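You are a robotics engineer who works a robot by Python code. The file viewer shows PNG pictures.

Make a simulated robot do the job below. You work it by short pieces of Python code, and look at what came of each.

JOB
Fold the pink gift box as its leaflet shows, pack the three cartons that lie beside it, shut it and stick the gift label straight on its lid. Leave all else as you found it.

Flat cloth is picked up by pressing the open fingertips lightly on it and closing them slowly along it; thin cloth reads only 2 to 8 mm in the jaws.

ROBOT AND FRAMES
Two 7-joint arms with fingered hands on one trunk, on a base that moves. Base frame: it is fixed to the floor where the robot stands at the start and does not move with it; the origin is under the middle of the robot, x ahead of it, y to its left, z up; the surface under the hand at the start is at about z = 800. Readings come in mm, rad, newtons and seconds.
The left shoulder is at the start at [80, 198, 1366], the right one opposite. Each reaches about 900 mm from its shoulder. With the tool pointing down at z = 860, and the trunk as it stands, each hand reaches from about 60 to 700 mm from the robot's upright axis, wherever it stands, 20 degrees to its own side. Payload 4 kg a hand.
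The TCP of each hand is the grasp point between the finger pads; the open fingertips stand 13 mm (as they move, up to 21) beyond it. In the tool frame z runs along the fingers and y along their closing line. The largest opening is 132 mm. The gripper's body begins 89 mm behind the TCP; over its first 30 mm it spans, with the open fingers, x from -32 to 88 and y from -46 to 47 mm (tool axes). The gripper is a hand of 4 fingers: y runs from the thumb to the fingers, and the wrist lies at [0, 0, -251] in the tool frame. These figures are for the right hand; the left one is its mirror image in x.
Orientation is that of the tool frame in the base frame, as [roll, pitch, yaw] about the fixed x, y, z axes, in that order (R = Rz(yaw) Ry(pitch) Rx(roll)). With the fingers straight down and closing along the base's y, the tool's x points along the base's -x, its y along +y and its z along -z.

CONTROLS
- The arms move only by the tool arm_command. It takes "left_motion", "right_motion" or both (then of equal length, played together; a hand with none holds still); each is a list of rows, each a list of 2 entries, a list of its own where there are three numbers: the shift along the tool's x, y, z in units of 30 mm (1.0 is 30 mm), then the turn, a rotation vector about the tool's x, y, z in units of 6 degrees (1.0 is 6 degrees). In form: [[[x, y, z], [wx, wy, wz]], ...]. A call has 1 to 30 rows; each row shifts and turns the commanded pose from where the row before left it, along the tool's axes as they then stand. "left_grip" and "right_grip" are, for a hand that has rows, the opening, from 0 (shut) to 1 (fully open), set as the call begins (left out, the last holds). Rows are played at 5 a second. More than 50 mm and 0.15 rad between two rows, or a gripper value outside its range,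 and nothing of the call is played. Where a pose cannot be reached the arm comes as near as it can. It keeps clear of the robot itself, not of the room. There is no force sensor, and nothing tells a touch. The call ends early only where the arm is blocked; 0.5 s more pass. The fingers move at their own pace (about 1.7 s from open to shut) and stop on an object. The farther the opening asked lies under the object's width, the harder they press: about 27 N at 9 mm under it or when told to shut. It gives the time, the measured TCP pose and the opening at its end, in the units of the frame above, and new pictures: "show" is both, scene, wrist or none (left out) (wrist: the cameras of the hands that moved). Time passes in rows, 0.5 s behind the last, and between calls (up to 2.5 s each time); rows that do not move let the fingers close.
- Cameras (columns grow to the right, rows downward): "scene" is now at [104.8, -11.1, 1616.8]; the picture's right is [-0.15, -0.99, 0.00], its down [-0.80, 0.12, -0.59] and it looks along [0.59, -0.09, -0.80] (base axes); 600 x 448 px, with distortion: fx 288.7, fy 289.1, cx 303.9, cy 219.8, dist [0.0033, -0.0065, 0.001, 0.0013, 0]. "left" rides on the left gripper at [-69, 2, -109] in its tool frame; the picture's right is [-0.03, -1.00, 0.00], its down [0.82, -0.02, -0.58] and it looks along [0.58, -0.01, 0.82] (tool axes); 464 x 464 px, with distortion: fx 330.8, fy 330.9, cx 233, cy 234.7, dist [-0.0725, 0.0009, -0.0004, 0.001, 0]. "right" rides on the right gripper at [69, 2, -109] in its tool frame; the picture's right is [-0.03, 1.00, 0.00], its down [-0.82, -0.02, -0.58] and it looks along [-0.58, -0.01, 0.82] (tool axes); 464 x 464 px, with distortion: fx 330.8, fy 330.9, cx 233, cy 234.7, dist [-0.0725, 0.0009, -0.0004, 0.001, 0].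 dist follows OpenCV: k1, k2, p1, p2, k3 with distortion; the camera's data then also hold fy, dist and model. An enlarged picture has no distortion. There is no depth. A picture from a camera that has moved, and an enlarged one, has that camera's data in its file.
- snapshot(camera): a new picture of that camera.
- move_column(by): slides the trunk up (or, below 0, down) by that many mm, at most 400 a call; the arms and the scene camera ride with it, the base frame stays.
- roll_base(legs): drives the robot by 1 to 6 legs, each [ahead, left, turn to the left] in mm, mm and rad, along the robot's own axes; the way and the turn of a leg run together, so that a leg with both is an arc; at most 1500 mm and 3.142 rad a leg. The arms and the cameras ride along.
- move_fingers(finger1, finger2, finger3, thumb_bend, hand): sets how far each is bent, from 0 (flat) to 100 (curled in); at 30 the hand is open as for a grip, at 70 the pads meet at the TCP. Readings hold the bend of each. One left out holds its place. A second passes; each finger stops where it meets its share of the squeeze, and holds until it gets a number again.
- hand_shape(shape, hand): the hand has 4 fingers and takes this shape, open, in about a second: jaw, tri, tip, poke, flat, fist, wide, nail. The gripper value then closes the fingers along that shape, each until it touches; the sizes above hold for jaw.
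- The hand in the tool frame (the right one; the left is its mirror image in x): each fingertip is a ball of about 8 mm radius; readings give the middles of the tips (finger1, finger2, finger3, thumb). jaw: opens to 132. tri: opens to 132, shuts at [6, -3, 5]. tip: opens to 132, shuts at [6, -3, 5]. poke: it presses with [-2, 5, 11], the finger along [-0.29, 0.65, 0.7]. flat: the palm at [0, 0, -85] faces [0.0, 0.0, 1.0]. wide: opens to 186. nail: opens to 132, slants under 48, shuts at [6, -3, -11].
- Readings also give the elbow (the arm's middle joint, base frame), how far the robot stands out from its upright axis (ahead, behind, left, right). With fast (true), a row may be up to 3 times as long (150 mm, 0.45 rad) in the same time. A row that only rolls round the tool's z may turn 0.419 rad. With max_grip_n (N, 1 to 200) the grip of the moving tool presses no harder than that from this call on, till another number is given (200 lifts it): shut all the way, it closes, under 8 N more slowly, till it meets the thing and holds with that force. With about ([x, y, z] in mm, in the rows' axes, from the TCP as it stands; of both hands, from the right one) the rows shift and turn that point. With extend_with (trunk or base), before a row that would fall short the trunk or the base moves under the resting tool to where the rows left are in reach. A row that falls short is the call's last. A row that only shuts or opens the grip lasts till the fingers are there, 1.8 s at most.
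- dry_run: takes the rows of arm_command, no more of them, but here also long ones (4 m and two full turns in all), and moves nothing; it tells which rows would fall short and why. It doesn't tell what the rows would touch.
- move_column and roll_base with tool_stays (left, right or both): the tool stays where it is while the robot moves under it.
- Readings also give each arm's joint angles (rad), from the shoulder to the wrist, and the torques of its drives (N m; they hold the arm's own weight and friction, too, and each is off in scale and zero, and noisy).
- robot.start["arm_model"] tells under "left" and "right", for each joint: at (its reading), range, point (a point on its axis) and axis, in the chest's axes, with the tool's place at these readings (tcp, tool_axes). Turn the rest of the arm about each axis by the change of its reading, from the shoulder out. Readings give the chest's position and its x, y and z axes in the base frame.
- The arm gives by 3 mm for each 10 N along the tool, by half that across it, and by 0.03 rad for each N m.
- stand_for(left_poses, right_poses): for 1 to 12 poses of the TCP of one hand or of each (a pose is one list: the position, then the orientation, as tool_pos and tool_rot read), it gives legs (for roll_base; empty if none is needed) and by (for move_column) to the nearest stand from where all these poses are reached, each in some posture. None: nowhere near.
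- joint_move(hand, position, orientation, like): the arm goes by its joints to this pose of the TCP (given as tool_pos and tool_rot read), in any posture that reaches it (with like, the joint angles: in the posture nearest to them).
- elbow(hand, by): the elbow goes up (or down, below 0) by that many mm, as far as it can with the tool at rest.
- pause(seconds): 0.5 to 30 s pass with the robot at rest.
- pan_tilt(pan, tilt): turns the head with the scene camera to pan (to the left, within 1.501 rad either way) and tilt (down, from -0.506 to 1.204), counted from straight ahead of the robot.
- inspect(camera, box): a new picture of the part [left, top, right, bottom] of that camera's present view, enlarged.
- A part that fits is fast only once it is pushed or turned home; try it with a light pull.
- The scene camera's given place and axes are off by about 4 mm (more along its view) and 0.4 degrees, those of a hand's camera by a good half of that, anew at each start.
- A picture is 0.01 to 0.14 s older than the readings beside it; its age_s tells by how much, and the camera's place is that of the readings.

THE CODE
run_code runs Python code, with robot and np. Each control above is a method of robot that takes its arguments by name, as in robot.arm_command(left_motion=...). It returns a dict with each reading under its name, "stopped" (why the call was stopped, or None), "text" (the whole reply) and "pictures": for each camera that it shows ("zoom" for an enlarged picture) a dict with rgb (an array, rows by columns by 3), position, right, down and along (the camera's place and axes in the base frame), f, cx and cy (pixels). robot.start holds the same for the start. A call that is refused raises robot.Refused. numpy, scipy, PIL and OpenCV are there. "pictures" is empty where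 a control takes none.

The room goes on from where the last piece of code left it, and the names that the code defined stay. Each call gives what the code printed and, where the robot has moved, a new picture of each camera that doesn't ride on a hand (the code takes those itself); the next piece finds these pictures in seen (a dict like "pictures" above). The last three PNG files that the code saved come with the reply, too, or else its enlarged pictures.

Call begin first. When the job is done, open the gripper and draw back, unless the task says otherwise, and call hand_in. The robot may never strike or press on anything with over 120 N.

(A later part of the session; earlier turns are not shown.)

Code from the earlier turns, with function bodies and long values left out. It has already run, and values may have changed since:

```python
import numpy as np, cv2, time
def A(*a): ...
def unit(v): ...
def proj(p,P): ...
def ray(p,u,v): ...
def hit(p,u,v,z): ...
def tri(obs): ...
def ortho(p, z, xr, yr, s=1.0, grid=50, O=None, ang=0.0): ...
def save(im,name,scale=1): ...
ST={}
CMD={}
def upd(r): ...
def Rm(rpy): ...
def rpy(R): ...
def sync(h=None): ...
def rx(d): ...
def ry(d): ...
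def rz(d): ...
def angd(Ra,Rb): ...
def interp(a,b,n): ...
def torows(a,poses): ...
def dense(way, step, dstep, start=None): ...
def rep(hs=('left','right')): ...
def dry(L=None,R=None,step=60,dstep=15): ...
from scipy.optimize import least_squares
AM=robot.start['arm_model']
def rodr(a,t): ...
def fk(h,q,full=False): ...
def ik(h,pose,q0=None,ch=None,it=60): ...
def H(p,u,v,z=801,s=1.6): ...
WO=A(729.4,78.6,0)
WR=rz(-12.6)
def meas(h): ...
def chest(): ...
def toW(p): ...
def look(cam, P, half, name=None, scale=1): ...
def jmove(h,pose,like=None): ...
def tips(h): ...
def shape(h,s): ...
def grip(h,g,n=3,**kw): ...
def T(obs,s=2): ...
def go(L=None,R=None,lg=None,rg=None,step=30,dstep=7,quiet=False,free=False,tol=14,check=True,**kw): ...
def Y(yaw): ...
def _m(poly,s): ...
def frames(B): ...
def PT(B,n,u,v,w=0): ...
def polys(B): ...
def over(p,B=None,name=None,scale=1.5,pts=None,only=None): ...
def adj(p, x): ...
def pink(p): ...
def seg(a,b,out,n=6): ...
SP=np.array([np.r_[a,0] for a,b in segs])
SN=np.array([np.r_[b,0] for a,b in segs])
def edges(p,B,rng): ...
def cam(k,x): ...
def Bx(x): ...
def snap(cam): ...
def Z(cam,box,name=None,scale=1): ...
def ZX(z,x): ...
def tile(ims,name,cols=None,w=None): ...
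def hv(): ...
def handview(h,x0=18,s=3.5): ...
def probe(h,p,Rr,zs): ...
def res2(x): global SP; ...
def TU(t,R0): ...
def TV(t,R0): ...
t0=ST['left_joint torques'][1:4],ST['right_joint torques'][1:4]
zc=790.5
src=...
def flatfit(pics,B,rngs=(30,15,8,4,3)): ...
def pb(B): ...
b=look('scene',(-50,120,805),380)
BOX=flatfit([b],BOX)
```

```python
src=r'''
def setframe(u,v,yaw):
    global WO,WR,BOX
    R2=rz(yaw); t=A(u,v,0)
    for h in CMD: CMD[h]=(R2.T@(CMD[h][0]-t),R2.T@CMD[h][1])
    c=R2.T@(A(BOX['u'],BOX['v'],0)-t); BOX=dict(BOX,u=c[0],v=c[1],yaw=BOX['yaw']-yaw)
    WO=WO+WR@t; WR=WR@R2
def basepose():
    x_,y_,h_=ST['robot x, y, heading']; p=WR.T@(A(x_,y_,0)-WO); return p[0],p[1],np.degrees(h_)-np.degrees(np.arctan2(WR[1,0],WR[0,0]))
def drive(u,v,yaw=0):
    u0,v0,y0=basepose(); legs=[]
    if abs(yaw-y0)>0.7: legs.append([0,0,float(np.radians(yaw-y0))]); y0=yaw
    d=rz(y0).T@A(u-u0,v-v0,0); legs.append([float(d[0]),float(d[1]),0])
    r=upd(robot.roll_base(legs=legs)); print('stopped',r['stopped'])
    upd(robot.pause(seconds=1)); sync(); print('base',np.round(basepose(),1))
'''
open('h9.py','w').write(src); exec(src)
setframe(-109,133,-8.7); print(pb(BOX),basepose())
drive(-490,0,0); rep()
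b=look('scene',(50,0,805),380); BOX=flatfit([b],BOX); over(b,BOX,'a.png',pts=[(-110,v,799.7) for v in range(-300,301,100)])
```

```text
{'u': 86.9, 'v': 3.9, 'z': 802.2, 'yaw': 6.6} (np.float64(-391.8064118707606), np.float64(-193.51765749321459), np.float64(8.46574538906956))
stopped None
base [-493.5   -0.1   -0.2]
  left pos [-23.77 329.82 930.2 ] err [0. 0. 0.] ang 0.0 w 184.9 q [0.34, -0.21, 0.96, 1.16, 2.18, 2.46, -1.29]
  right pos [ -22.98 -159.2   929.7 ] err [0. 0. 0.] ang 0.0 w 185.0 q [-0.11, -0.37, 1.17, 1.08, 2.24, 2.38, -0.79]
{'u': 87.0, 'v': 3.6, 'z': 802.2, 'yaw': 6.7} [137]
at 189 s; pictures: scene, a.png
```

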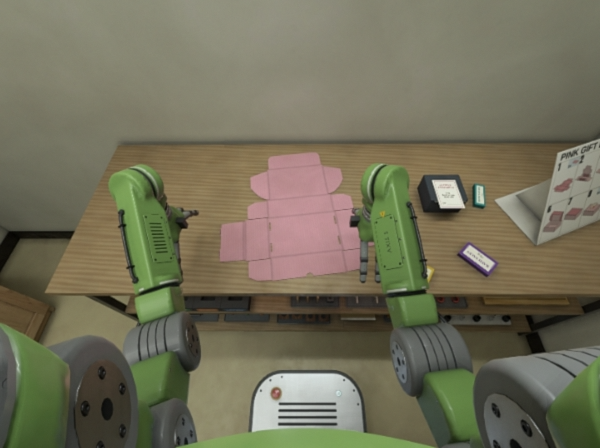

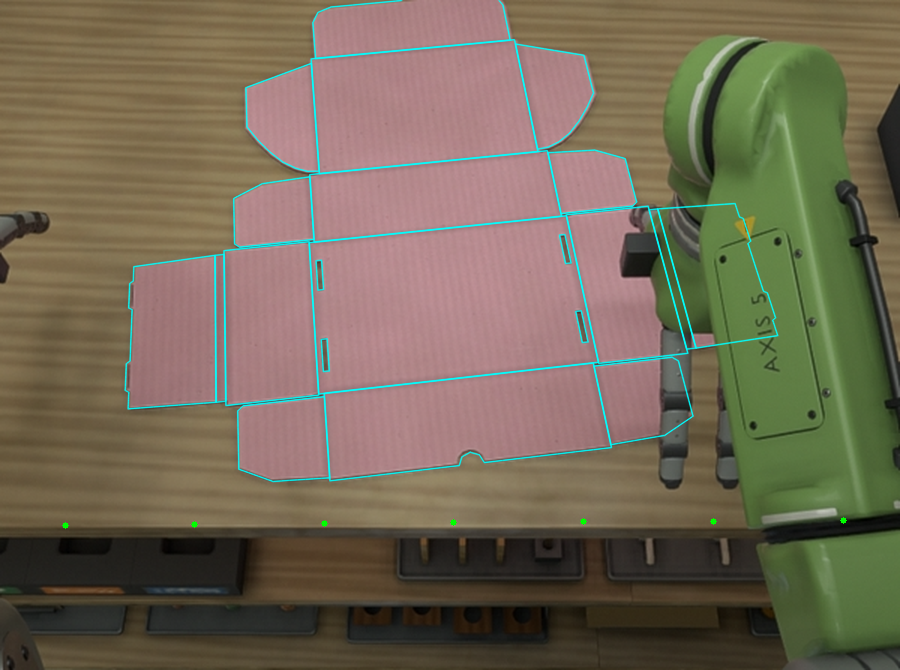

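```python
def bp(B,u,v,z,R0): return (rz(B['yaw'])@A(u,v,0)+A(B['u'],B['v'],z),rz(B['yaw'])@R0)
B0=dict(BOX)
go(L=bp(B0,10,90,850,Y(90)),R=bp(B0,10,-90,850,Y(90)),free=True)
go(L=bp(B0,10,90,805,Y(90)),R=bp(B0,10,-90,805,Y(90)),step=10,free=True)
go(L=bp(B0,10,90,790.5,Y(90)),R=bp(B0,10,-90,790.5,Y(90)),step=4)
B1=dict(B0,u=-8,v=0,yaw=-1)
go(L=bp(B1,10,90,790.5,Y(90)),R=bp(B1,10,-90,790.5,Y(90)),step=7)
b=look('scene',(50,0,805),380); BOX=flatfit([b],dict(B1,u=5)); over(b,BOX,'a.png')
```

```text
left pos [ 86.99  94.48 851.2 ] err [0.56 0.37 1.2 ] ang 0.1 w 184.9 q [-0.2, 0.34, 0.41, 0.92, 2.45, 2.05, -0.37]
  right pos [106.16 -84.91 850.5 ] err [-1.31 -0.26  0.5 ] ang 0.4 w 185.0 q [-0.22, 0.38, 0.55, 0.64, 2.53, 1.9, -0.5]
  left pos [ 86.14  95.   805.  ] err [-0.29  0.89  0.  ] ang 0.2 w 184.9 q [-0.2, 0.4, 0.28, 0.85, 2.56, 1.85, -0.27]
  right pos [108.47 -84.23 806.2 ] err [1.   0.43 1.2 ] ang 0.2 w 185.0 q [-0.22, 0.48, 0.38, 0.57, 2.62, 1.71, -0.42]
  left pos [ 86.73  93.2  794.6 ] err [ 0.3  -0.91  4.1 ] ang 0.4 w 186.3 q [-0.2, 0.44, 0.24, 0.81, 2.58, 1.8, -0.25]
  right pos [108.7  -82.63 795.  ] err [1.24 2.02 4.5 ] ang 0.3 w 185.6 q [-0.22, 0.54, 0.31, 0.53, 2.64, 1.65, -0.4]
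  left pos [  6.66  89.35 797.2 ] err [ 3.09 -0.46  6.7 ] ang 0.3 w 185.2 q [-0.25, 0.07, 0.43, 1.12, 2.49, 1.98, -0.42]
  right pos [  4.63 -89.61 796.  ] err [4.2  0.55 5.5 ] ang 0.3 w 185.4 q [-0.26, -0.03, 0.65, 0.96, 2.53, 1.91, -0.34]
{'u': 20.8, 'v': -0.5, 'z': 802.2, 'yaw': 1.1} [77]
at 198 s; pictures: scene, a.png
```

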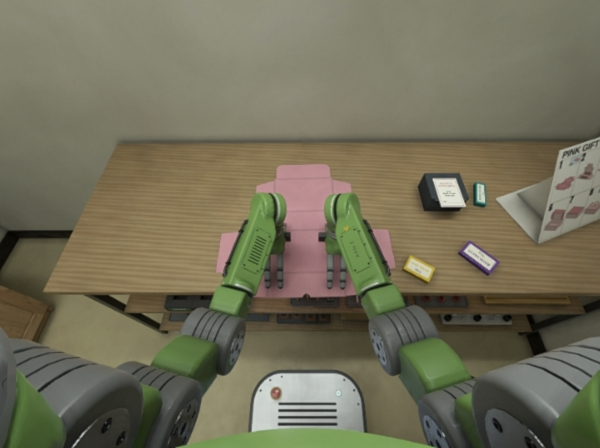

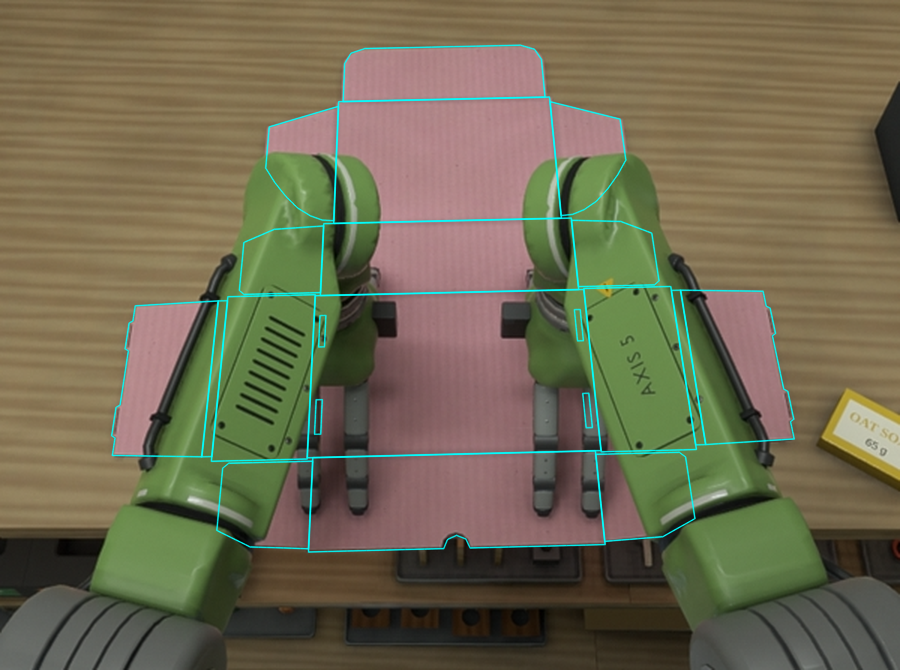

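```python
go(L=(A(4,90,810),Y(90)),R=(A(1,-90,810),Y(90)),step=8,quiet=True)
go(L=(A(50,90,810),Y(90)),R=(A(50,-90,810),Y(90)),step=15,quiet=True)
go(L=(A(50,90,790.5),Y(90)),R=(A(50,-90,790.5),Y(90)),step=5,quiet=True)
go(L=(A(14,100,790.5),Y(90)),R=(A(11,-80,790.5),Y(90)),step=6,quiet=True)
go(L=(A(14,100,860),Y(90)),R=(A(11,-80,860),Y(90)),step=15,quiet=True)
b=look('scene',(50,0,805),380); BOX=flatfit([b],dict(BOX,u=-3,v=6,yaw=0)); over(b,BOX,'a.png')
```

```text
{'u': -4.5, 'v': 26.2, 'z': 802.2, 'yaw': 0.5} [40]
at 206 s; pictures: scene, a.png
```

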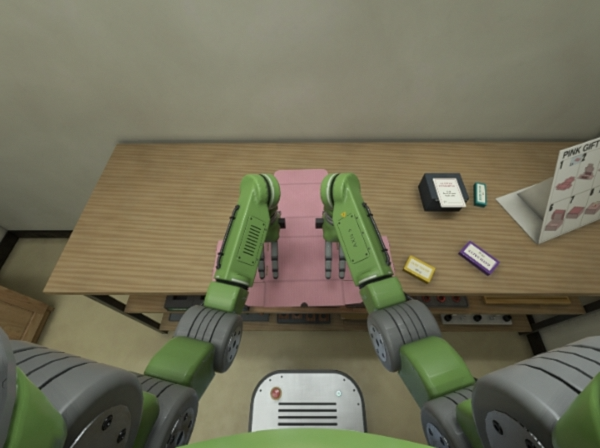

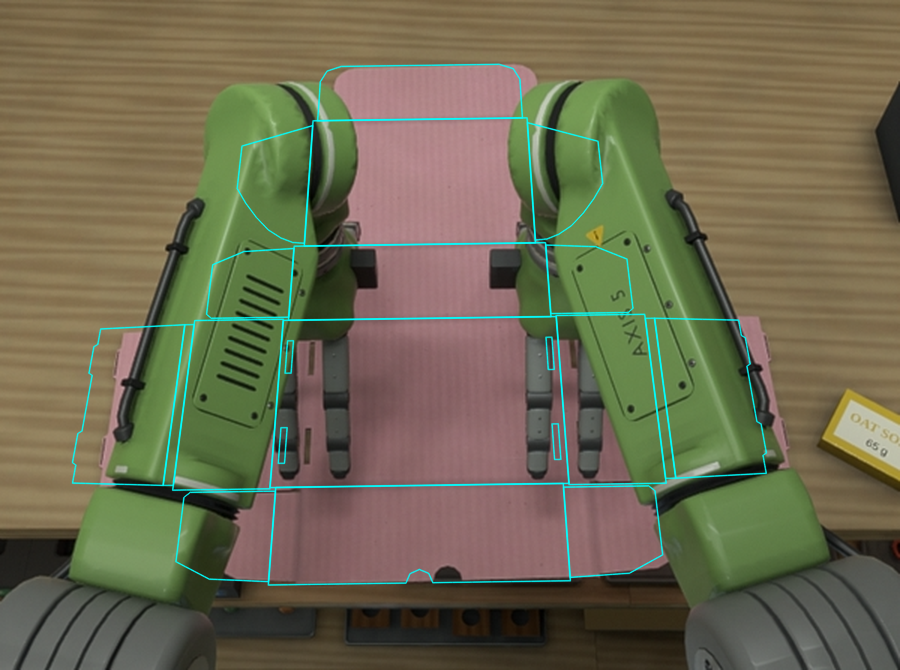

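```python
BOX=flatfit([b],dict(BOX,v=6),(5,3,3))
shape('left','jaw'); shape('right','nail')
go(L=(A(22,85,850),Y(90)),R=(A(-100,-55,880),Y(90)),lg=0,rg=0.36,step=15)
grip('left',0,6)
go(L=(A(22,85,822),Y(90)),step=10,free=True)
go(L=(A(22,85,812.5),Y(90)),step=4)
print(ST['right_fingertips'])
ball=np.mean(ST['right_fingertips'][:2],0); print(ball)
def at(pt,P,R0): return (np.array(P,float)-R0@np.array(pt,float),R0)
way=[at(ball,(-190,-50,850),TU(30,Y(90))),at(ball,(-180,-50,787),TU(30,Y(90))),at(ball,(-143,-50,787),TU(30,Y(90)))]
print(dry(R=way))
```

```text
{'u': -4.1, 'v': 6.8, 'z': 802.2, 'yaw': 1.2} [75]
left jaw 131.4 [29.0, 29.0, 30.0, 15.0] [[-18.5, 75.5, 5.5], [18.4, 75.0, 6.0], [18.0, -74.1, 5.0], [-17.3, -75.6, 4.8]]
right nail 131.6 [29.0, 29.0, 29.0, 17.0] [[17.4, 75.6, 4.8], [-18.2, 75.0, 4.7], [-17.9, -75.8, 4.9], [19.1, -74.3, 5.0]]
  left pos [ 20.77  85.08 848.7 ] err [-1.23  0.08 -1.3 ] ang 0.2 w 80.6 q [-0.25, 0.07, 0.54, 1.15, 2.38, 2.17, -0.51]
  right pos [-101.12  -55.39  879.4 ] err [-1.12 -0.39 -0.6 ] ang 0.2 w 47.3 q [-0.44, -0.48, 0.98, 1.34, 2.29, 2.31, -0.41]
  left pos [ 21.32  85.62 821.9 ] err [-0.68  0.62 -0.1 ] ang 0.2 w 0.0 q [-0.25, 0.09, 0.47, 1.12, 2.44, 2.06, -0.44]
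  left pos [ 20.75  84.86 816.8 ] err [-1.25 -0.14  4.3 ] ang 0.3 w 0.0 q [-0.25, 0.1, 0.45, 1.11, 2.46, 2.04, -0.43]
[[17.8, 30.7, -10.9], [-16.9, 32.6, -10.9], [-17.5, -32.2, -11.3], [19.1, -32.8, -10.9]]
[  0.45  31.65 -10.9 ]
every row is in reach
right fingertips at the last pose, as now bent (base frame): [[495.0, 221.0, 787.0], [507.0, 255.0, 787.0], [558.0, 235.0, 819.0], [545.0, 200.0, 819.0]]
at 214 s; pictures: scene
```

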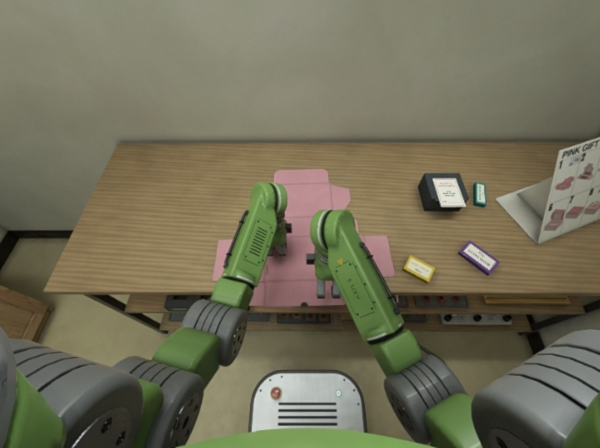

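```python
go(R=way[:2],step=15,free=True)
a=snap('right')
go(R=way[2],step=8)
def frontarc(th,v=-55,r=62,off=9.5):
    return PT(dict(BOX,front=th),'front',-75-r,v,-1.2-off)
def fa(th): return at(ball,frontarc(th),TU(max(0,30-th*0.4),Y(90)))
go(R=[fa(t) for t in range(0,46,5)],step=6)
print(ST['right_joint torques'],ST['right_fingertips'])
b=look('scene',(0,0,805),300); c=snap('right')
tile([over(b,dict(BOX,front=45)),over(c,dict(BOX,front=45))],'a.png')
```

```text
right pos [-148.76  -49.39  794.7 ] err [-1.62  0.16  1.31] ang 0.3 w 48.3 q [-0.84, -0.69, 0.51, 1.69, 2.33, 1.38, 0.55]
  right pos [-109.66  -50.02  792.9 ] err [ 0.48 -0.47 -0.49] ang 0.2 w 48.3 q [-0.71, -0.61, 0.51, 1.62, 2.4, 1.35, 0.42]
  right pos [-97.07 -50.91 832.8 ] err [-1.7  -0.58 -1.28] ang 0.4 w 48.6 q [-0.52, -0.5, 0.72, 1.5, 2.45, 1.86, -0.08]
[0.15, 8.9, 12.77, 8.22, 0.21, -0.6, -0.01] [[17.9, 33.1, -11.7], [-18.5, 32.6, -11.3], [-17.5, -32.2, -11.3], [19.1, -32.8, -10.9]]
at 221 s; pictures: scene, a.png
```

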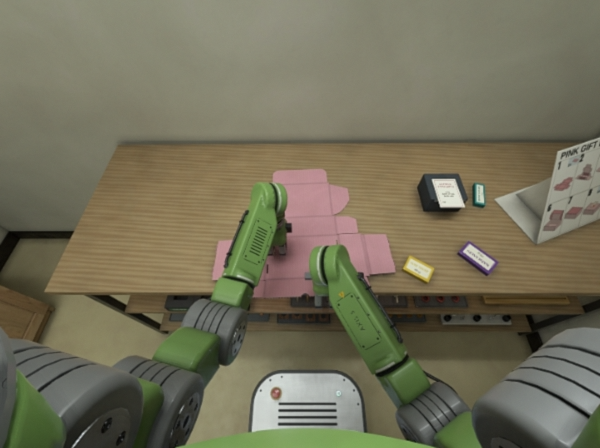

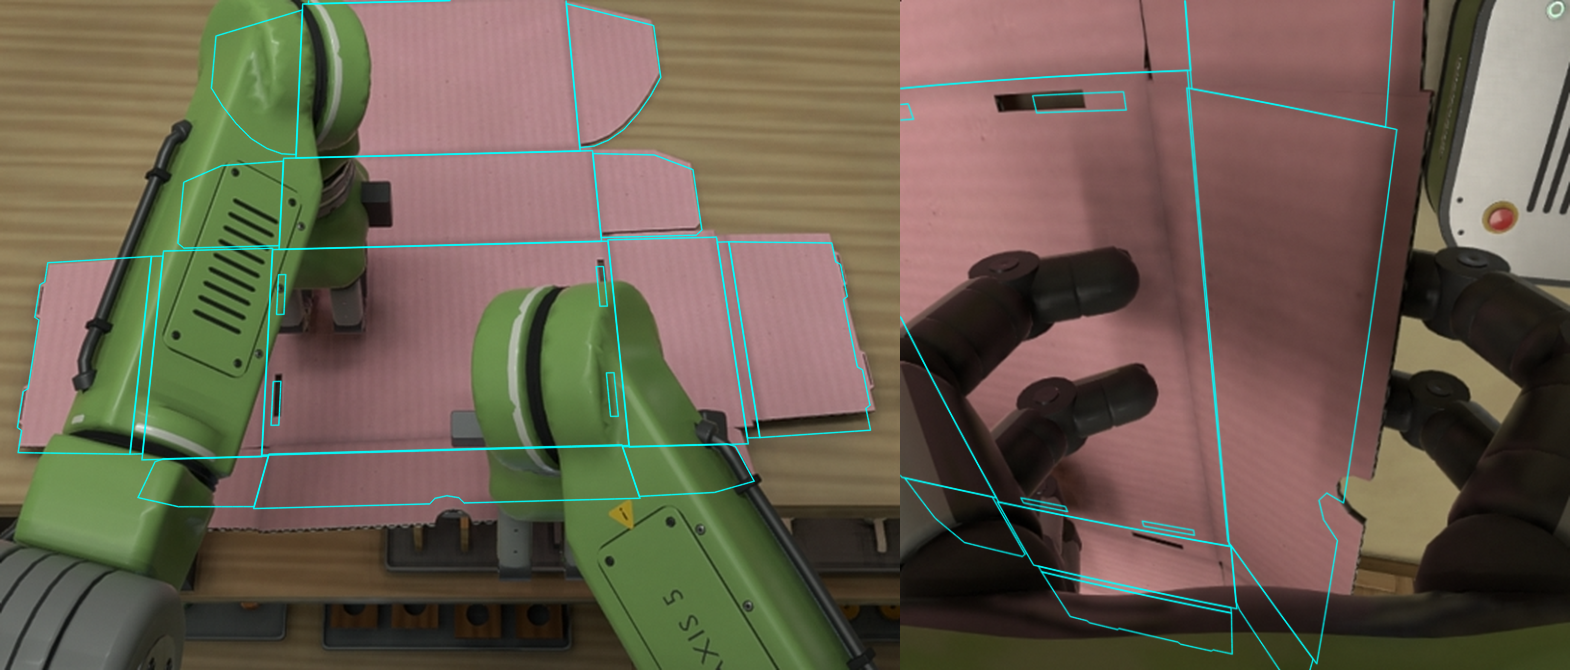

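```python
print(meas('left')[0],ST['left_joint torques'])
go(R=[fa(t) for t in (35,25)],step=6)
go(L=(A(-38,85,813.5),Y(90)),step=8)
go(L=(A(-38,85,808),Y(90)),step=4); print(ST['left_joint torques'])
def tq(h): return np.array(ST[h+'_joint torques'][:4])
for ts in((30,35,40,45),(50,55,60,65),(70,75,80,85)):
    go(R=[fa(t) for t in ts],step=6); print(tq('right'),meas('left')[0])
b=look('scene',(0,0,805),300); c=snap('right')
tile([over(b,dict(BOX,front=85)),over(c,dict(BOX,front=85))],'a.png')
```

```text
[ 22.71  83.69 820.4 ] [-0.06, 4.8, 4.13, 1.11, 0.21, -0.06, 0.01]
  right pos [-104.4   -50.02  817.9 ] err [ 0.32  0.52 -1.27] ang 0.3 w 47.5 q [-0.6, -0.56, 0.63, 1.59, 2.45, 1.63, 0.12]
  left pos [-34.23  83.28 816.8 ] err [ 3.77 -1.72  3.3 ] ang 0.7 w 0.0 q [-0.29, -0.12, 0.52, 1.3, 2.44, 2.08, -0.42]
  left pos [-34.1   83.22 816.7 ] err [ 3.9  -1.78  8.7 ] ang 0.8 w 0.0 q [-0.29, -0.11, 0.51, 1.3, 2.44, 2.08, -0.41]
[-0.39, 1.34, 1.35, -0.95, 0.54, 0.46, 0.06]
  right pos [-95.78 -49.55 831.7 ] err [-0.4   0.79 -2.38] ang 0.1 w 48.4 q [-0.52, -0.49, 0.71, 1.5, 2.44, 1.87, -0.08]
[-0.43  8.32 12.71  8.24] [-34.06  83.13 816.7 ]
  right pos [-80.96 -49.03 842.9 ] err [-0.39  0.98 -1.71] ang 0.5 w 48.5 q [-0.45, -0.38, 0.78, 1.35, 2.41, 2.07, -0.26]
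[ 0.24  9.6  13.17  8.24] [-34.03  83.04 816.7 ]
  right pos [-62.39 -49.84 851.2 ] err [-1.07 -0.24 -0.  ] ang 0.2 w 48.3 q [-0.41, -0.27, 0.8, 1.23, 2.38, 2.17, -0.35]
[ 0.72 11.3  13.23  7.51] [-34.03  83.04 816.7 ]
at 229 s; pictures: scene, a.png
```

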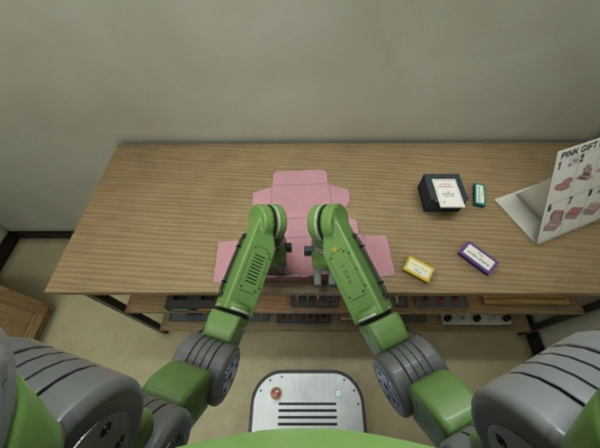

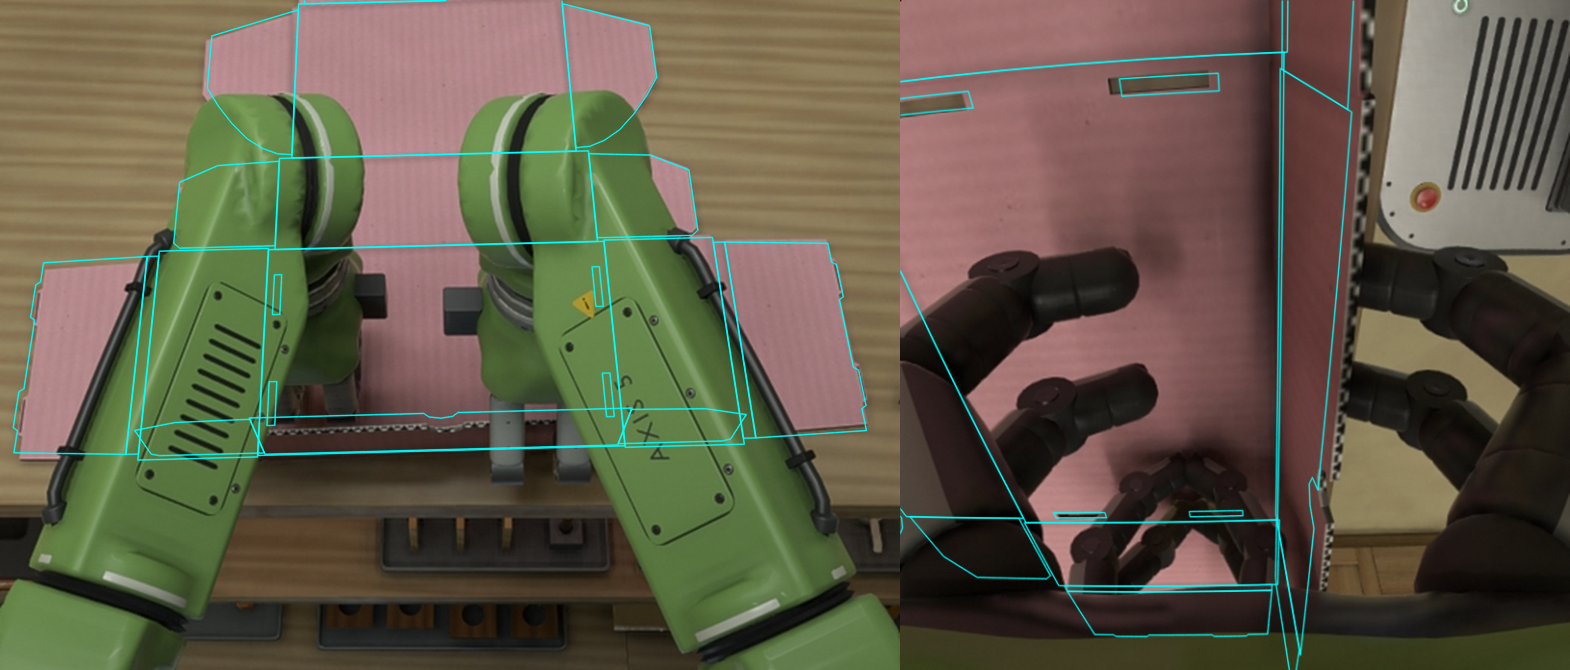

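```python
src=r'''
def fitpts(B,keys,obs,scale=1.0,prior=None):
    # obs: (picture, panel, (u,v[,w]), (px,py)[,scale])
    def r_(y):
        B2=dict(B,**dict(zip(keys,y))); r=[]
        for o in obs:
            s=o[4] if len(o)>4 else scale
            r+=list(proj(o[0],PT(B2,o[1],*o[2]))[0]-((np.array(o[3])+.5)/s-.5))
        r+=[(y[i]-B.get(k,0))*0.01 for i,k in enumerate(keys)]
        return np.array(r)
    s=least_squares(r_,[B.get(k,0) for k in keys]); B2=dict(B,**dict(zip(keys,s.x)))
    print({k:round(float(B2[k]),1) for k in keys},'res',np.round(s.fun[:-len(keys)],1)); return B2
def fan(p,B,key,angs,pts,name=None,scale=1.6,im=None):
    # draws the line pts (panel coords) of a panel for several angles of its hinge
    im=over(p,None,None,scale) if im is None else im
    for a in angs:
        B2=dict(B,**{key:a}); Q=np.array([PT(B2,key,*q) for q in pts]); Q=np.vstack([np.linspace(Q[i],Q[i+1],8) for i in range(len(Q)-1)])
        uv=(proj(p,Q)+0.5)*scale-0.5
        cv2.polylines(im,[np.round(np.clip(uv,-5000,5000)*16).astype(np.int32)],False,(0,255,255),1,cv2.LINE_AA,4)
        k=uv[0]; cv2.putText(im,'%d'%a,(int(k[0])-8,int(k[1])-3),0,0.4,(255,255,0),1)
    if name: save(im,name)
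    return im
'''
open('h10.py','w').write(src); exec(src)
go(R=[fa(t) for t in (70,55,40,30)],step=8); print(tq('right'))
c=snap('right'); fan(c,BOX,'front',range(30,100,10),[(-151,-112),(-151,112)],'a.png')
```

```text
right pos [-103.59  -50.99  824.6 ] err [-0.62 -0.49  1.41] ang 0.3 w 48.3 q [-0.58, -0.55, 0.65, 1.58, 2.46, 1.7, 0.06]
[0.56 4.23 9.05 7.11]
at 231 s; pictures: scene, a.png
```

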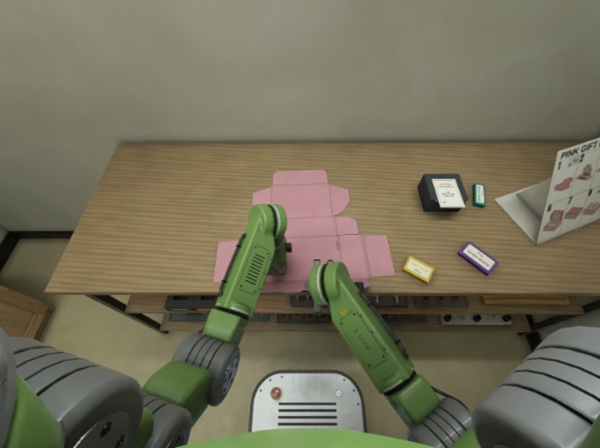

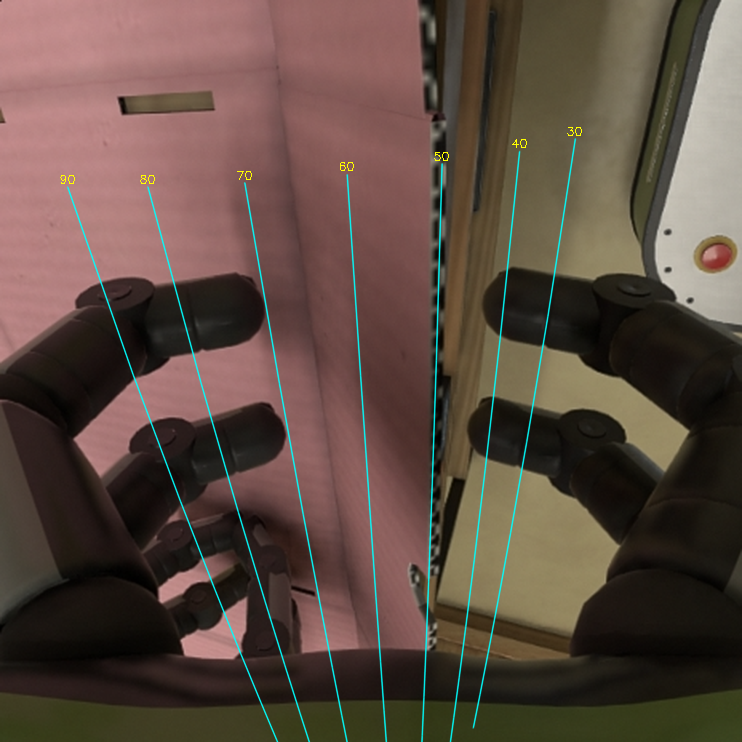

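```python
go(L=[(A(-36,85,825),Y(90)),(A(24,85,825),Y(90))],step=15,quiet=True)
go(L=(A(24,85,809.5),Y(90)),step=5)
go(R=[fa(t) for t in range(40,121,10)],step=8); print(tq('right'))
c=snap('right'); i1=fan(c,BOX,'front',range(90,140,10),[(-151,-112),(-151,112)])
go(R=[fa(t) for t in (105,90,75)],step=8); print(tq('right'))
c=snap('right'); i2=fan(c,BOX,'front',range(70,110,10),[(-151,-112),(-151,112)],im=over(c,BOX,None,1.6,only=['floor','slot']))
tile([i1,i2],'a.png')
```

```text
left pos [ 24.03  85.82 817.  ] err [0.03 0.82 7.5 ] ang 0.5 w 0.0 q [-0.25, 0.12, 0.43, 1.09, 2.48, 2.0, -0.41]
  right pos [-23.15 -46.99 849.4 ] err [0.52 1.83 0.57] ang 0.3 w 48.4 q [-0.38, -0.12, 0.74, 1.11, 2.4, 2.15, -0.37]
[ 0.35 11.82 12.93  7.19]
  right pos [-71.98 -50.04 847.7 ] err [-0.3  -0.22  0.04] ang 0.2 w 48.2 q [-0.42, -0.3, 0.79, 1.26, 2.37, 2.18, -0.35]
[ 0.68  8.63 11.26  5.79]
at 240 s; pictures: scene, a.png
```

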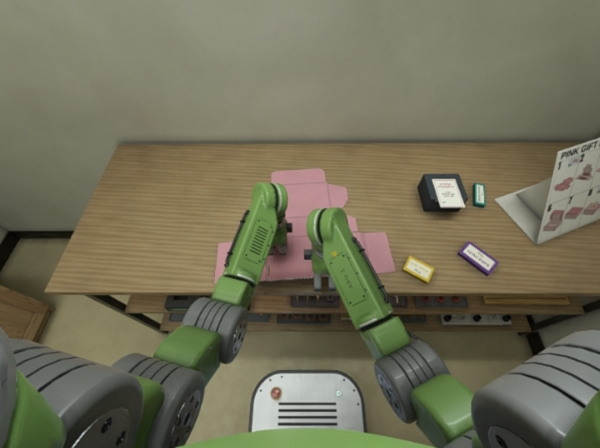

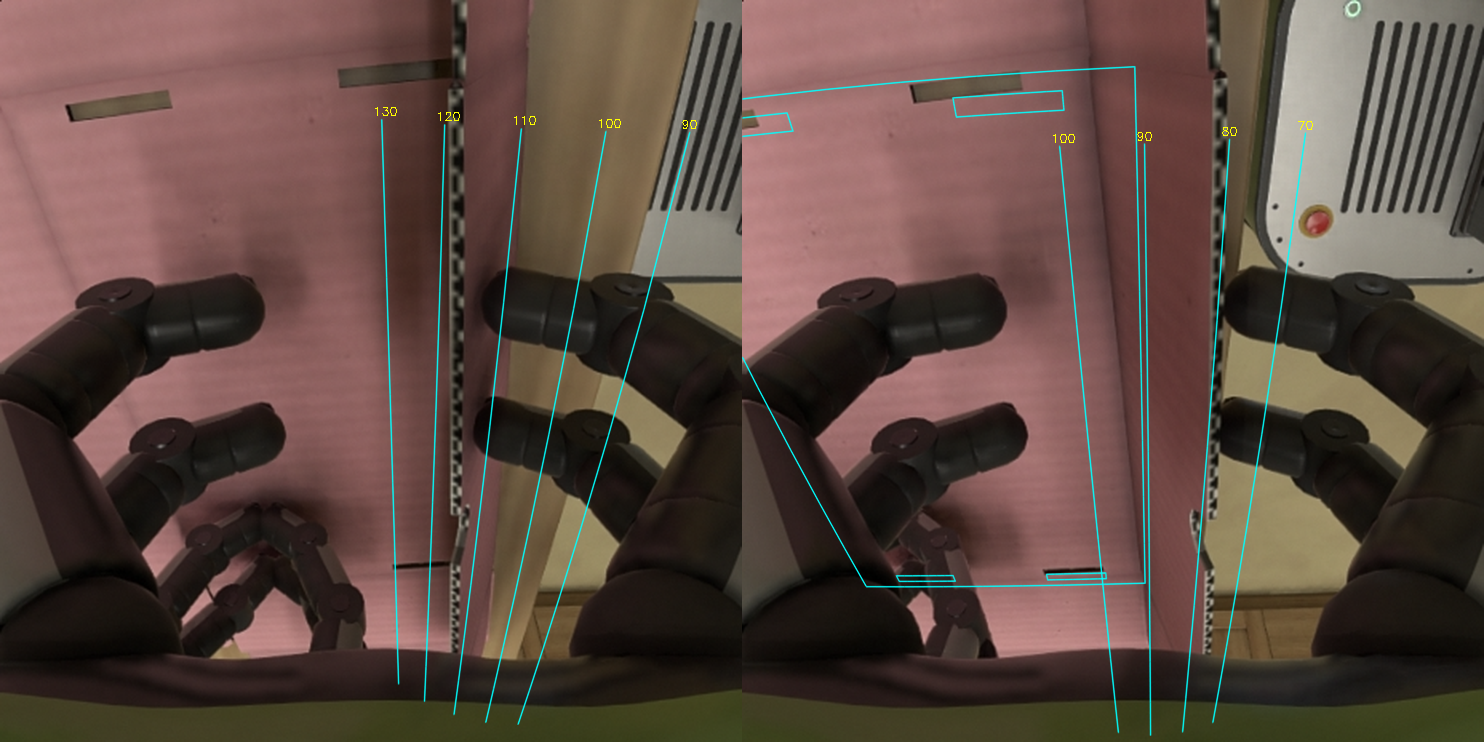

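```python
B2=fitpts(BOX,['u','v','yaw','front'],[(c,'floor',(-24.5,-112),(169,85)),(c,'floor',(-55,-112),(279,73)),(c,'floor',(-55,-107),(280,91)),(c,'floor',(-24.5,-107),(173,103)),(c,'floor',(-24.5,112),(302,572)),(c,'floor',(-55,112),(358,569)),(c,'front',(-151,-112.5),(472,78)),(c,'front',(-151,-10),(465,519))],1.6)
b=look('scene',(50,0,805),380); B3=flatfit([b],B2,(5,3,3))
tile([over(c,B2,None,1.6),over(b,B2)],'a.png')
```

```text
{'u': 15.1, 'v': 5.8, 'yaw': -2.2, 'front': -35.7} res [  -1.5   10.6   -2.5   17.5   -2.2   18.2   -2.    11.2  -28.5    5.   -27.1    7.6   36.6    5.4   16.4 -113.6]
{'u': -0.6, 'v': 3.1, 'z': 802.2, 'yaw': 3.6, 'front': -35.7} [73]
at 240 s; pictures: a.png
```

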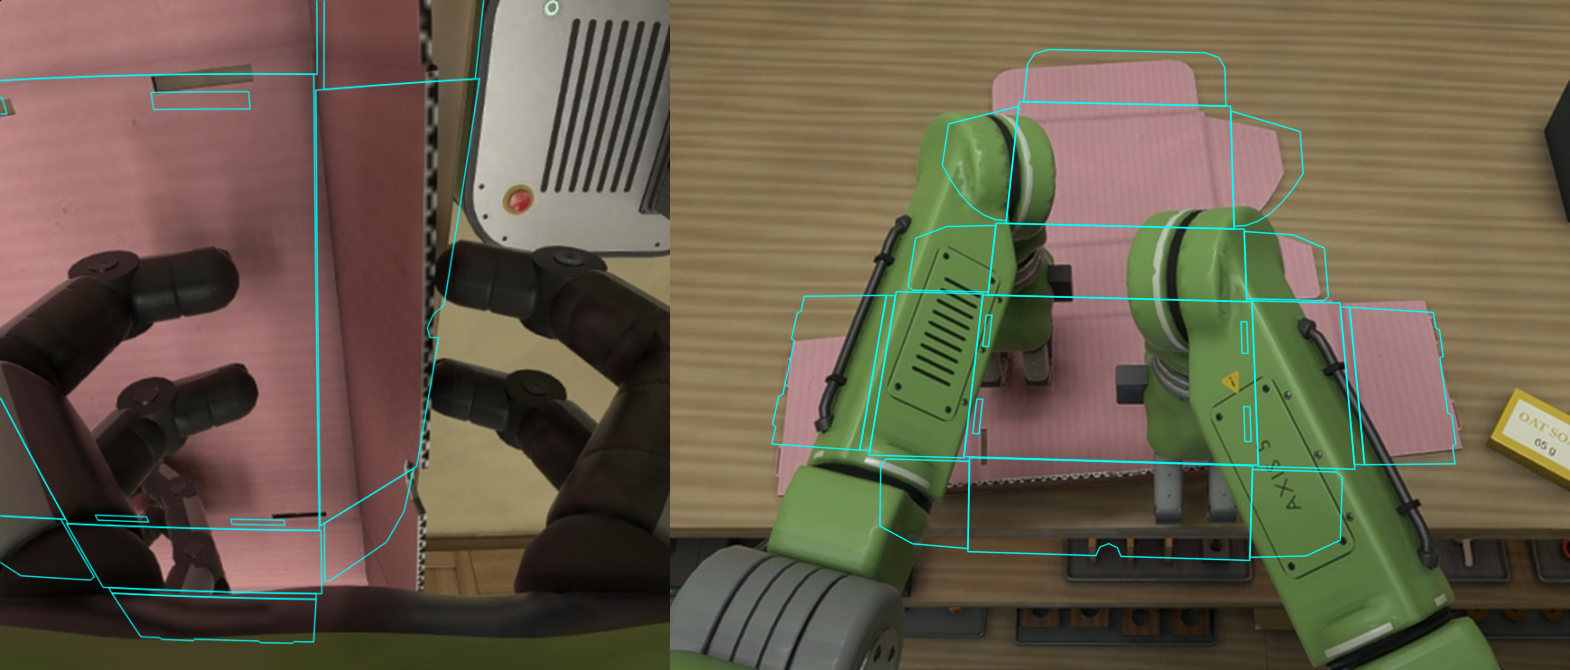

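```python
BOX=fitpts(dict(B3,front=80),['u','v','yaw','front'],[(c,'floor',(-24.5,-112),(169,85)),(c,'floor',(-55,-112),(279,73)),(c,'floor',(-55,-107),(280,91)),(c,'floor',(-24.5,-107),(173,103)),(c,'floor',(-24.5,112),(302,572)),(c,'floor',(-55,112),(358,569)),(c,'front',(-151,-112.5),(472,78)),(c,'front',(-151,-10),(465,519))],1.6)
over(c,BOX,'a.png',1.6); print(tips('right'))
```

```text
{'u': 2.1, 'v': 3.5, 'yaw': 3.8, 'front': 73.1} res [-0.8 -1.1 -1.6 -2.3 -0.2 -1.1 -0.2 -0.3  0.   1.4  1.9  1.4  0.6  1.   0.5  4.3]
[[-103.16  -67.61  858.09]
 [-103.68  -32.11  858.35]
 [ -39.78  -32.48  858.91]
 [ -39.16  -69.08  858.66]]
at 240 s; pictures: a.png
```

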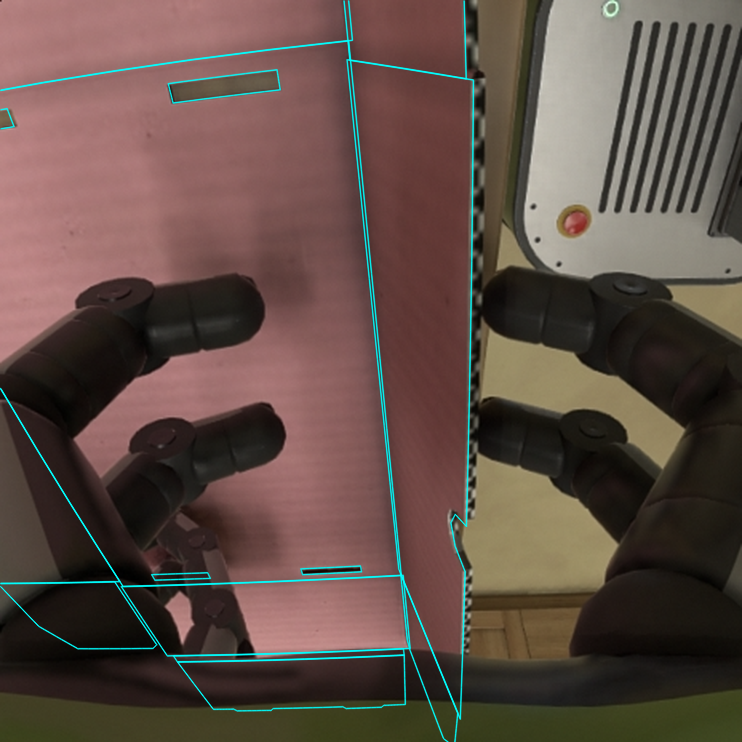

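```python
go(L=[(A(24,85,900),Y(90))],step=20,quiet=True)
go(R=at(ball,frontarc(70,-70),Y(93)),quiet=True)
go(L=[(A(35,72,900),Y(183))],lg=0.85,free=True)
go(L=[(A(35,72,825),Y(183))],step=15,free=True)
go(L=[(A(35,72,807.5),Y(183))],step=5); print(tq('left'))
def fa(th): return at(ball,frontarc(th,-72),Y(90+BOX['yaw']))
go(R=[fa(t) for t in list(range(80,131,10))+[133]],step=8); print(tq('right'))
upd(robot.pause(seconds=3)); print(tq('right'))
c0=snap('right')
go(R=[fa(t) for t in (115,100,85,78)],step=8); print(tq('right'))
c=snap('right')
tile([fan(c0,BOX,'front',range(110,150,10),[(-151,-112),(-151,112)],im=over(c0,BOX,None,1.6,only=['floor','slot'])),fan(c,BOX,'front',range(80,110,10),[(-151,-112),(-151,112)],im=over(c,BOX,None,1.6,only=['floor','slot']))],'a.png')
```

```text
left pos [ 33.97  71.34 898.9 ] err [-1.03 -0.66 -1.1 ] ang 0.2 w 111.3 q [-0.27, 0.2, 0.41, 1.3, 2.19, 2.45, 0.95]
  left pos [ 35.95  72.32 823.  ] err [ 0.95  0.32 -2.  ] ang 0.1 w 111.3 q [-0.27, 0.26, 0.22, 1.23, 2.42, 2.1, 1.18]
  left pos [ 35.98  71.69 815.9 ] err [ 0.98 -0.31  8.4 ] ang 0.4 w 111.0 q [-0.27, 0.28, 0.19, 1.21, 2.45, 2.05, 1.21]
[1.3  6.75 4.22 1.26]
  right pos [ -3.87 -68.35 842.3 ] err [-2.51  0.12  0.06] ang 0.3 w 49.0 q [-0.31, -0.05, 0.7, 1.06, 2.41, 2.13, -0.49]
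[ 0.19 12.34 12.72  7.22]
[ 0.31 12.19 11.92  6.53]
  right pos [-58.68 -72.87 848.4 ] err [ 0.13 -0.6  -0.51] ang 0.3 w 49.0 q [-0.35, -0.28, 0.8, 1.25, 2.36, 2.2, -0.5]
[ 0.48  9.15 10.93  6.04]
at 256 s; pictures: scene, a.png
```

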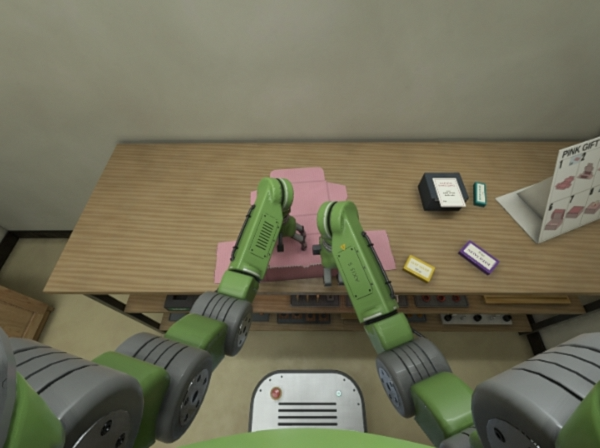

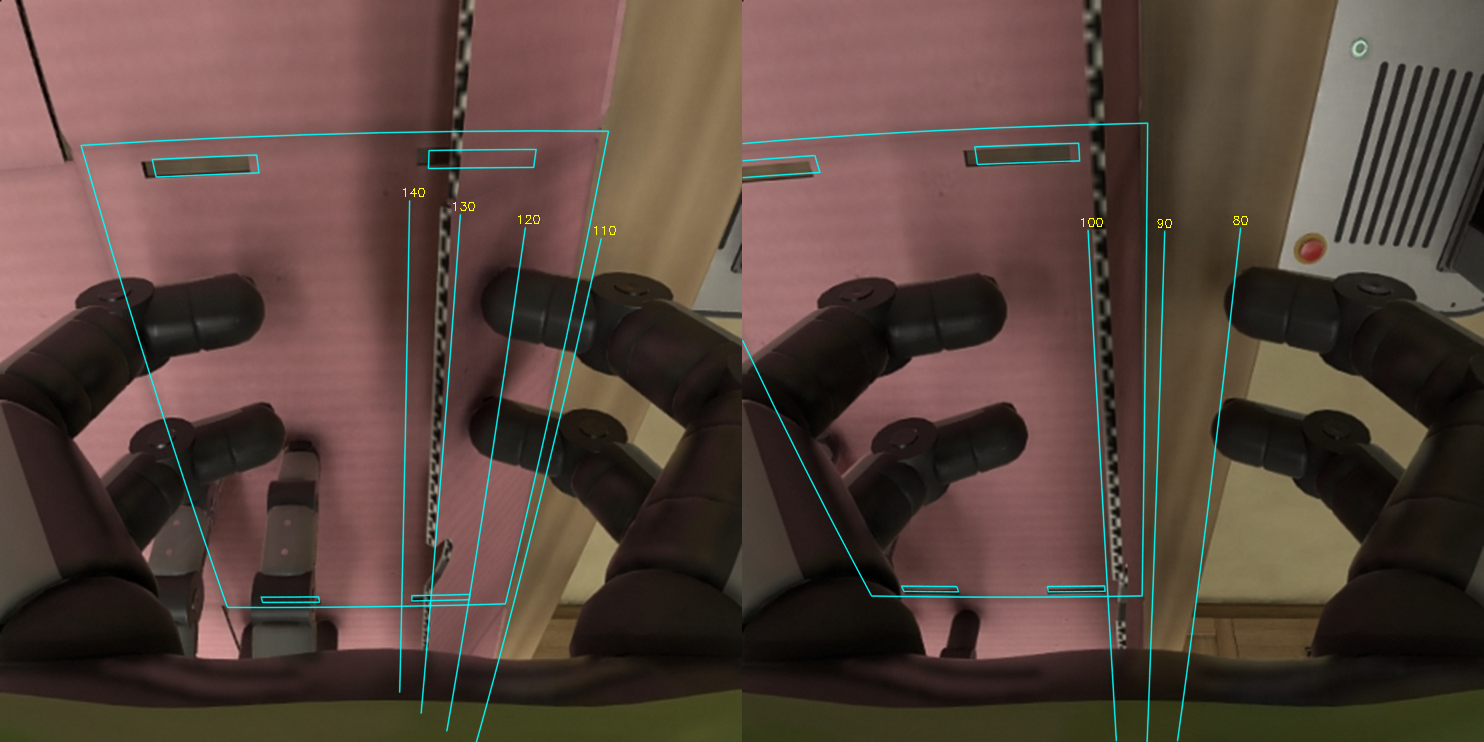

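```python
upd(robot.pause(seconds=20))
c2=snap('right')
def topedge(p,row):
    g=p['rgb'].astype(float); pk=g[...,0]-g[...,1]
    seg=pk[row-8:row+8,200:270].mean(0); w=np.clip(15-seg,0,None)[:50]; return 200+(w*np.arange(50)).sum()/w.sum()
print([ (round(topedge(c,r),2),round(topedge(c2,r),2)) for r in (60,150,250)])
BOX=fitpts(dict(BOX,front=97),['u','v','yaw','front'],[(c,'floor',(-24.5,-112),(222,151)),(c,'floor',(-55,-112),(329,147)),(c,'floor',(-55,-107),(330,163)),(c,'floor',(-24.5,-107),(226,167)),(c,'floor',(24.5,-107),(72,174)),(c,'floor',(-24.5,112),(303,592)),(c,'floor',(24.5,112),(214,592)),(c,'front',(-151,-10),(371,581))],1.6)
```

```text
[(np.float64(221.47), np.float64(222.43)), (np.float64(223.43), np.float64(224.45)), (np.float64(228.64), np.float64(229.63))]
{'u': 4.1, 'v': 4.5, 'yaw': 4.0, 'front': 97.0} res [ 1.5 -0.7 -0.7 -0.8 -0.6  0.1  0.8  0.1 -0.7  1.1 -0.1  0.1 -0.4  0.2 -0.   0.3]
at 276 s; pictures: scene
```

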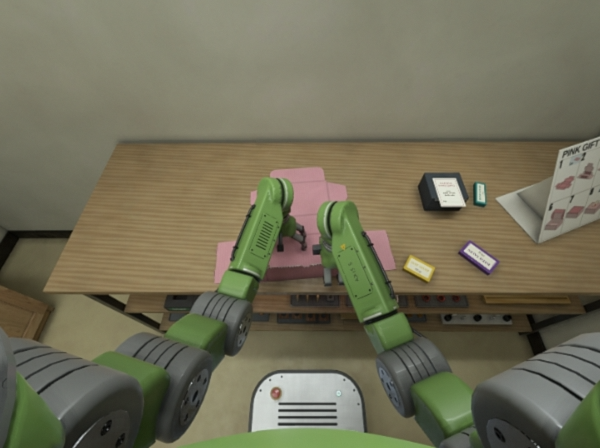

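```python
src=r'''
def ikall(h,pose,n=40,seed=0):
    rg=np.array(AM[h]['range']); rs=np.random.RandomState(seed); out=[]
    for i in range(n):
        q0=rg[:,0]+rs.rand(7)*(rg[:,1]-rg[:,0]); q0[:4]=[0,0,0.7,1.1]
        q,e=ik(h,pose,q0,it=80)
        if e<2e-3 and not any(np.abs(q[4:]-o[4:]).max()<0.6 for o in out): out.append(q)
    return out
'''
open('h11.py','w').write(src); exec(src)
for h,s in(('left',1),('right',-1)):
    for yaw in(0,90,180,270):
        print(h,'down',yaw,[np.round(q,2).tolist() for q in ikall(h,(A(0,s*120,870),Y(yaw)),16)])
    for xx in((1,0,0),(0,0,1),(-1,0,0),(0,0,-1)):
        print(h,'in',xx,[np.round(q,2).tolist() for q in ikall(h,(A(150,s*140,920),ZX((0,-s,-0.3),xx)),16)])
```

```text
left down 0 [[-0.18, -0.26, 1.14, 0.8, 2.45, 2.06, -2.08], [-0.18, -0.33, 1.5, 0.35, 0.58, -1.83, 2.33], [-0.18, 0.44, -0.39, 1.87, 0.97, -2.49, 2.73]]
left down 90 [[-0.18, -0.33, 1.46, 0.4, 2.55, 1.85, -0.4], [-0.18, -0.33, 1.46, 0.4, 0.59, -1.86, -2.37], [-0.18, 0.2, 0.1, 1.62, 2.18, 2.47, -0.78]]
left down 180 [[-0.18, -0.33, 1.44, 0.43, 2.55, 1.87, 1.16], [-0.18, -0.33, 1.51, 0.33, 0.57, -1.82, -0.82], [-0.18, 0.43, -0.37, 1.86, 0.98, -2.49, -0.41]]
left down 270 [[-0.18, -0.33, 1.42, 0.45, 0.6, -1.88, 0.79], [-0.18, -0.09, 0.71, 1.19, 2.32, 2.28, 2.5], [-0.18, 0.44, -0.39, 1.87, 0.97, -2.49, 1.16]]
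left in (1, 0, 0) []
left in (0, 0, 1) []
left in (-1, 0, 0) []
left in (0, 0, -1) []
right down 0 [[-0.19, -0.32, 1.44, 0.43, 2.55, 1.87, 1.17], [-0.19, -0.33, 1.51, 0.33, 0.57, -1.82, -0.81], [-0.19, 0.44, -0.37, 1.85, 0.97, -2.49, -0.41]]
right down 90 [[-0.19, -0.33, 1.46, 0.39, 2.55, 1.85, -0.4], [-0.19, -0.32, 1.45, 0.4, 0.59, -1.86, -2.36], [-0.19, 0.21, 0.09, 1.62, 2.18, 2.47, -0.77]]
right down 180 [[-0.19, -0.26, 1.13, 0.8, 2.45, 2.06, -2.08], [-0.19, -0.33, 1.5, 0.34, 0.57, -1.83, 2.34], [-0.19, 0.41, -0.31, 1.83, 0.98, -2.49, 2.74]]
right down 270 [[-0.19, -0.32, 1.43, 0.44, 0.6, -1.88, 0.79], [-0.19, -0.09, 0.7, 1.19, 2.32, 2.28, 2.51], [-0.19, 0.45, -0.39, 1.86, 0.97, -2.48, 1.16]]
right in (1, 0, 0) []
right in (0, 0, 1) []
right in (-1, 0, 0) []
right in (0, 0, -1) []
at 276 s; pictures: none, as the robot has not moved
```

```python
go(L=(A(35,72,930),Y(183)),R=(A(-60,-73,940),Y(94)),quiet=True)
go(L=(A(-20,230,1020),Y(160)),R=(A(-20,-230,1020),Y(20)))
def fkW(h,q):
    c,Rc=chest(); p,R_=fk(h,q); return (c+Rc@p,Rc@R_)
plan={}
for h in('left','right'):
    q0=np.array(ST[h+'_joint angles']); plan[h]=[]
    for j5,j6,j7 in((1.8,1.8,q0[6]),(1.6,0.9,0.0),(1.5,0.25,-0.2),(1.4,-0.5,-0.4),(1.0,-1.2,-0.6),(0.8,-1.9,-0.8),(0.85,-2.35,-0.8)):
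        q=q0.copy(); q[4:]=j5,j6,j7; plan[h].append(q); p,R_=fkW(h,q); print(h,q,p,R_[:,2])
```

```text
left pos [ -21.92  230.94 1020.2 ] err [-1.92  0.94  0.2 ] ang 0.5 w 113.3 q [0.1, -0.35, 1.29, 1.12, 1.89, 2.82, -0.12]
  right pos [ -19.49 -227.6  1021.3 ] err [0.51 2.4  1.3 ] ang 0.3 w 49.0 q [0.08, -0.32, 1.25, 1.13, 1.83, 2.88, -0.17]
left [ 0.1  -0.35  1.29  1.12  1.8   1.8  -0.12] [  59.49  418.06 1122.95] [ 0.33  0.74 -0.59]
left [ 0.1  -0.35  1.29  1.12  1.6   0.9   0.  ] [ 139.64  418.71 1314.39] [0.65 0.74 0.17]
left [ 0.1  -0.35  1.29  1.12  1.5   0.25 -0.2 ] [ 186.52  307.37 1386.06] [0.84 0.3  0.46]
left [ 0.1  -0.35  1.29  1.12  1.4  -0.5  -0.4 ] [ 200.47  153.54 1350.29] [ 0.89 -0.32  0.32]
left [ 0.1  -0.35  1.29  1.12  1.   -1.2  -0.6 ] [ 181.71  119.06 1183.7 ] [ 0.82 -0.45 -0.35]
left [ 0.1  -0.35  1.29  1.12  0.8  -1.9  -0.8 ] [  96.42  197.19 1053.78] [ 0.48 -0.14 -0.87]
left [ 0.1  -0.35  1.29  1.12  0.85 -2.35 -0.8 ] [  25.93  244.11 1025.21] [ 0.2   0.04 -0.98]
right [ 0.07 -0.32  1.25  1.13  1.8   1.8  -0.17] [  68.44 -411.33 1124.02] [ 0.35 -0.73 -0.59]
right [ 0.07 -0.32  1.25  1.13  1.6   0.9   0.  ] [ 147.29 -410.45 1315.98] [ 0.66 -0.73  0.18]
right [ 0.07 -0.32  1.25  1.13  1.5   0.25 -0.2 ] [ 191.65 -298.27 1387.91] [ 0.84 -0.28  0.46]
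right [ 0.07 -0.32  1.25  1.13  1.4  -0.5  -0.4 ] [ 203.04 -144.23 1352.17] [0.89 0.33 0.32]
right [ 0.07 -0.32  1.25  1.13  1.   -1.2  -0.6 ] [ 184.79 -110.16 1185.48] [ 0.81  0.47 -0.34]
right [ 0.07 -0.32  1.25  1.13  0.8  -1.9  -0.8 ] [ 101.82 -189.88 1055.04] [ 0.48  0.15 -0.86]
right [ 0.07 -0.32  1.25  1.13  0.85 -2.35 -0.8 ] [  32.39 -238.09 1026.01] [ 0.21 -0.04 -0.98]
at 280 s; pictures: scene
```

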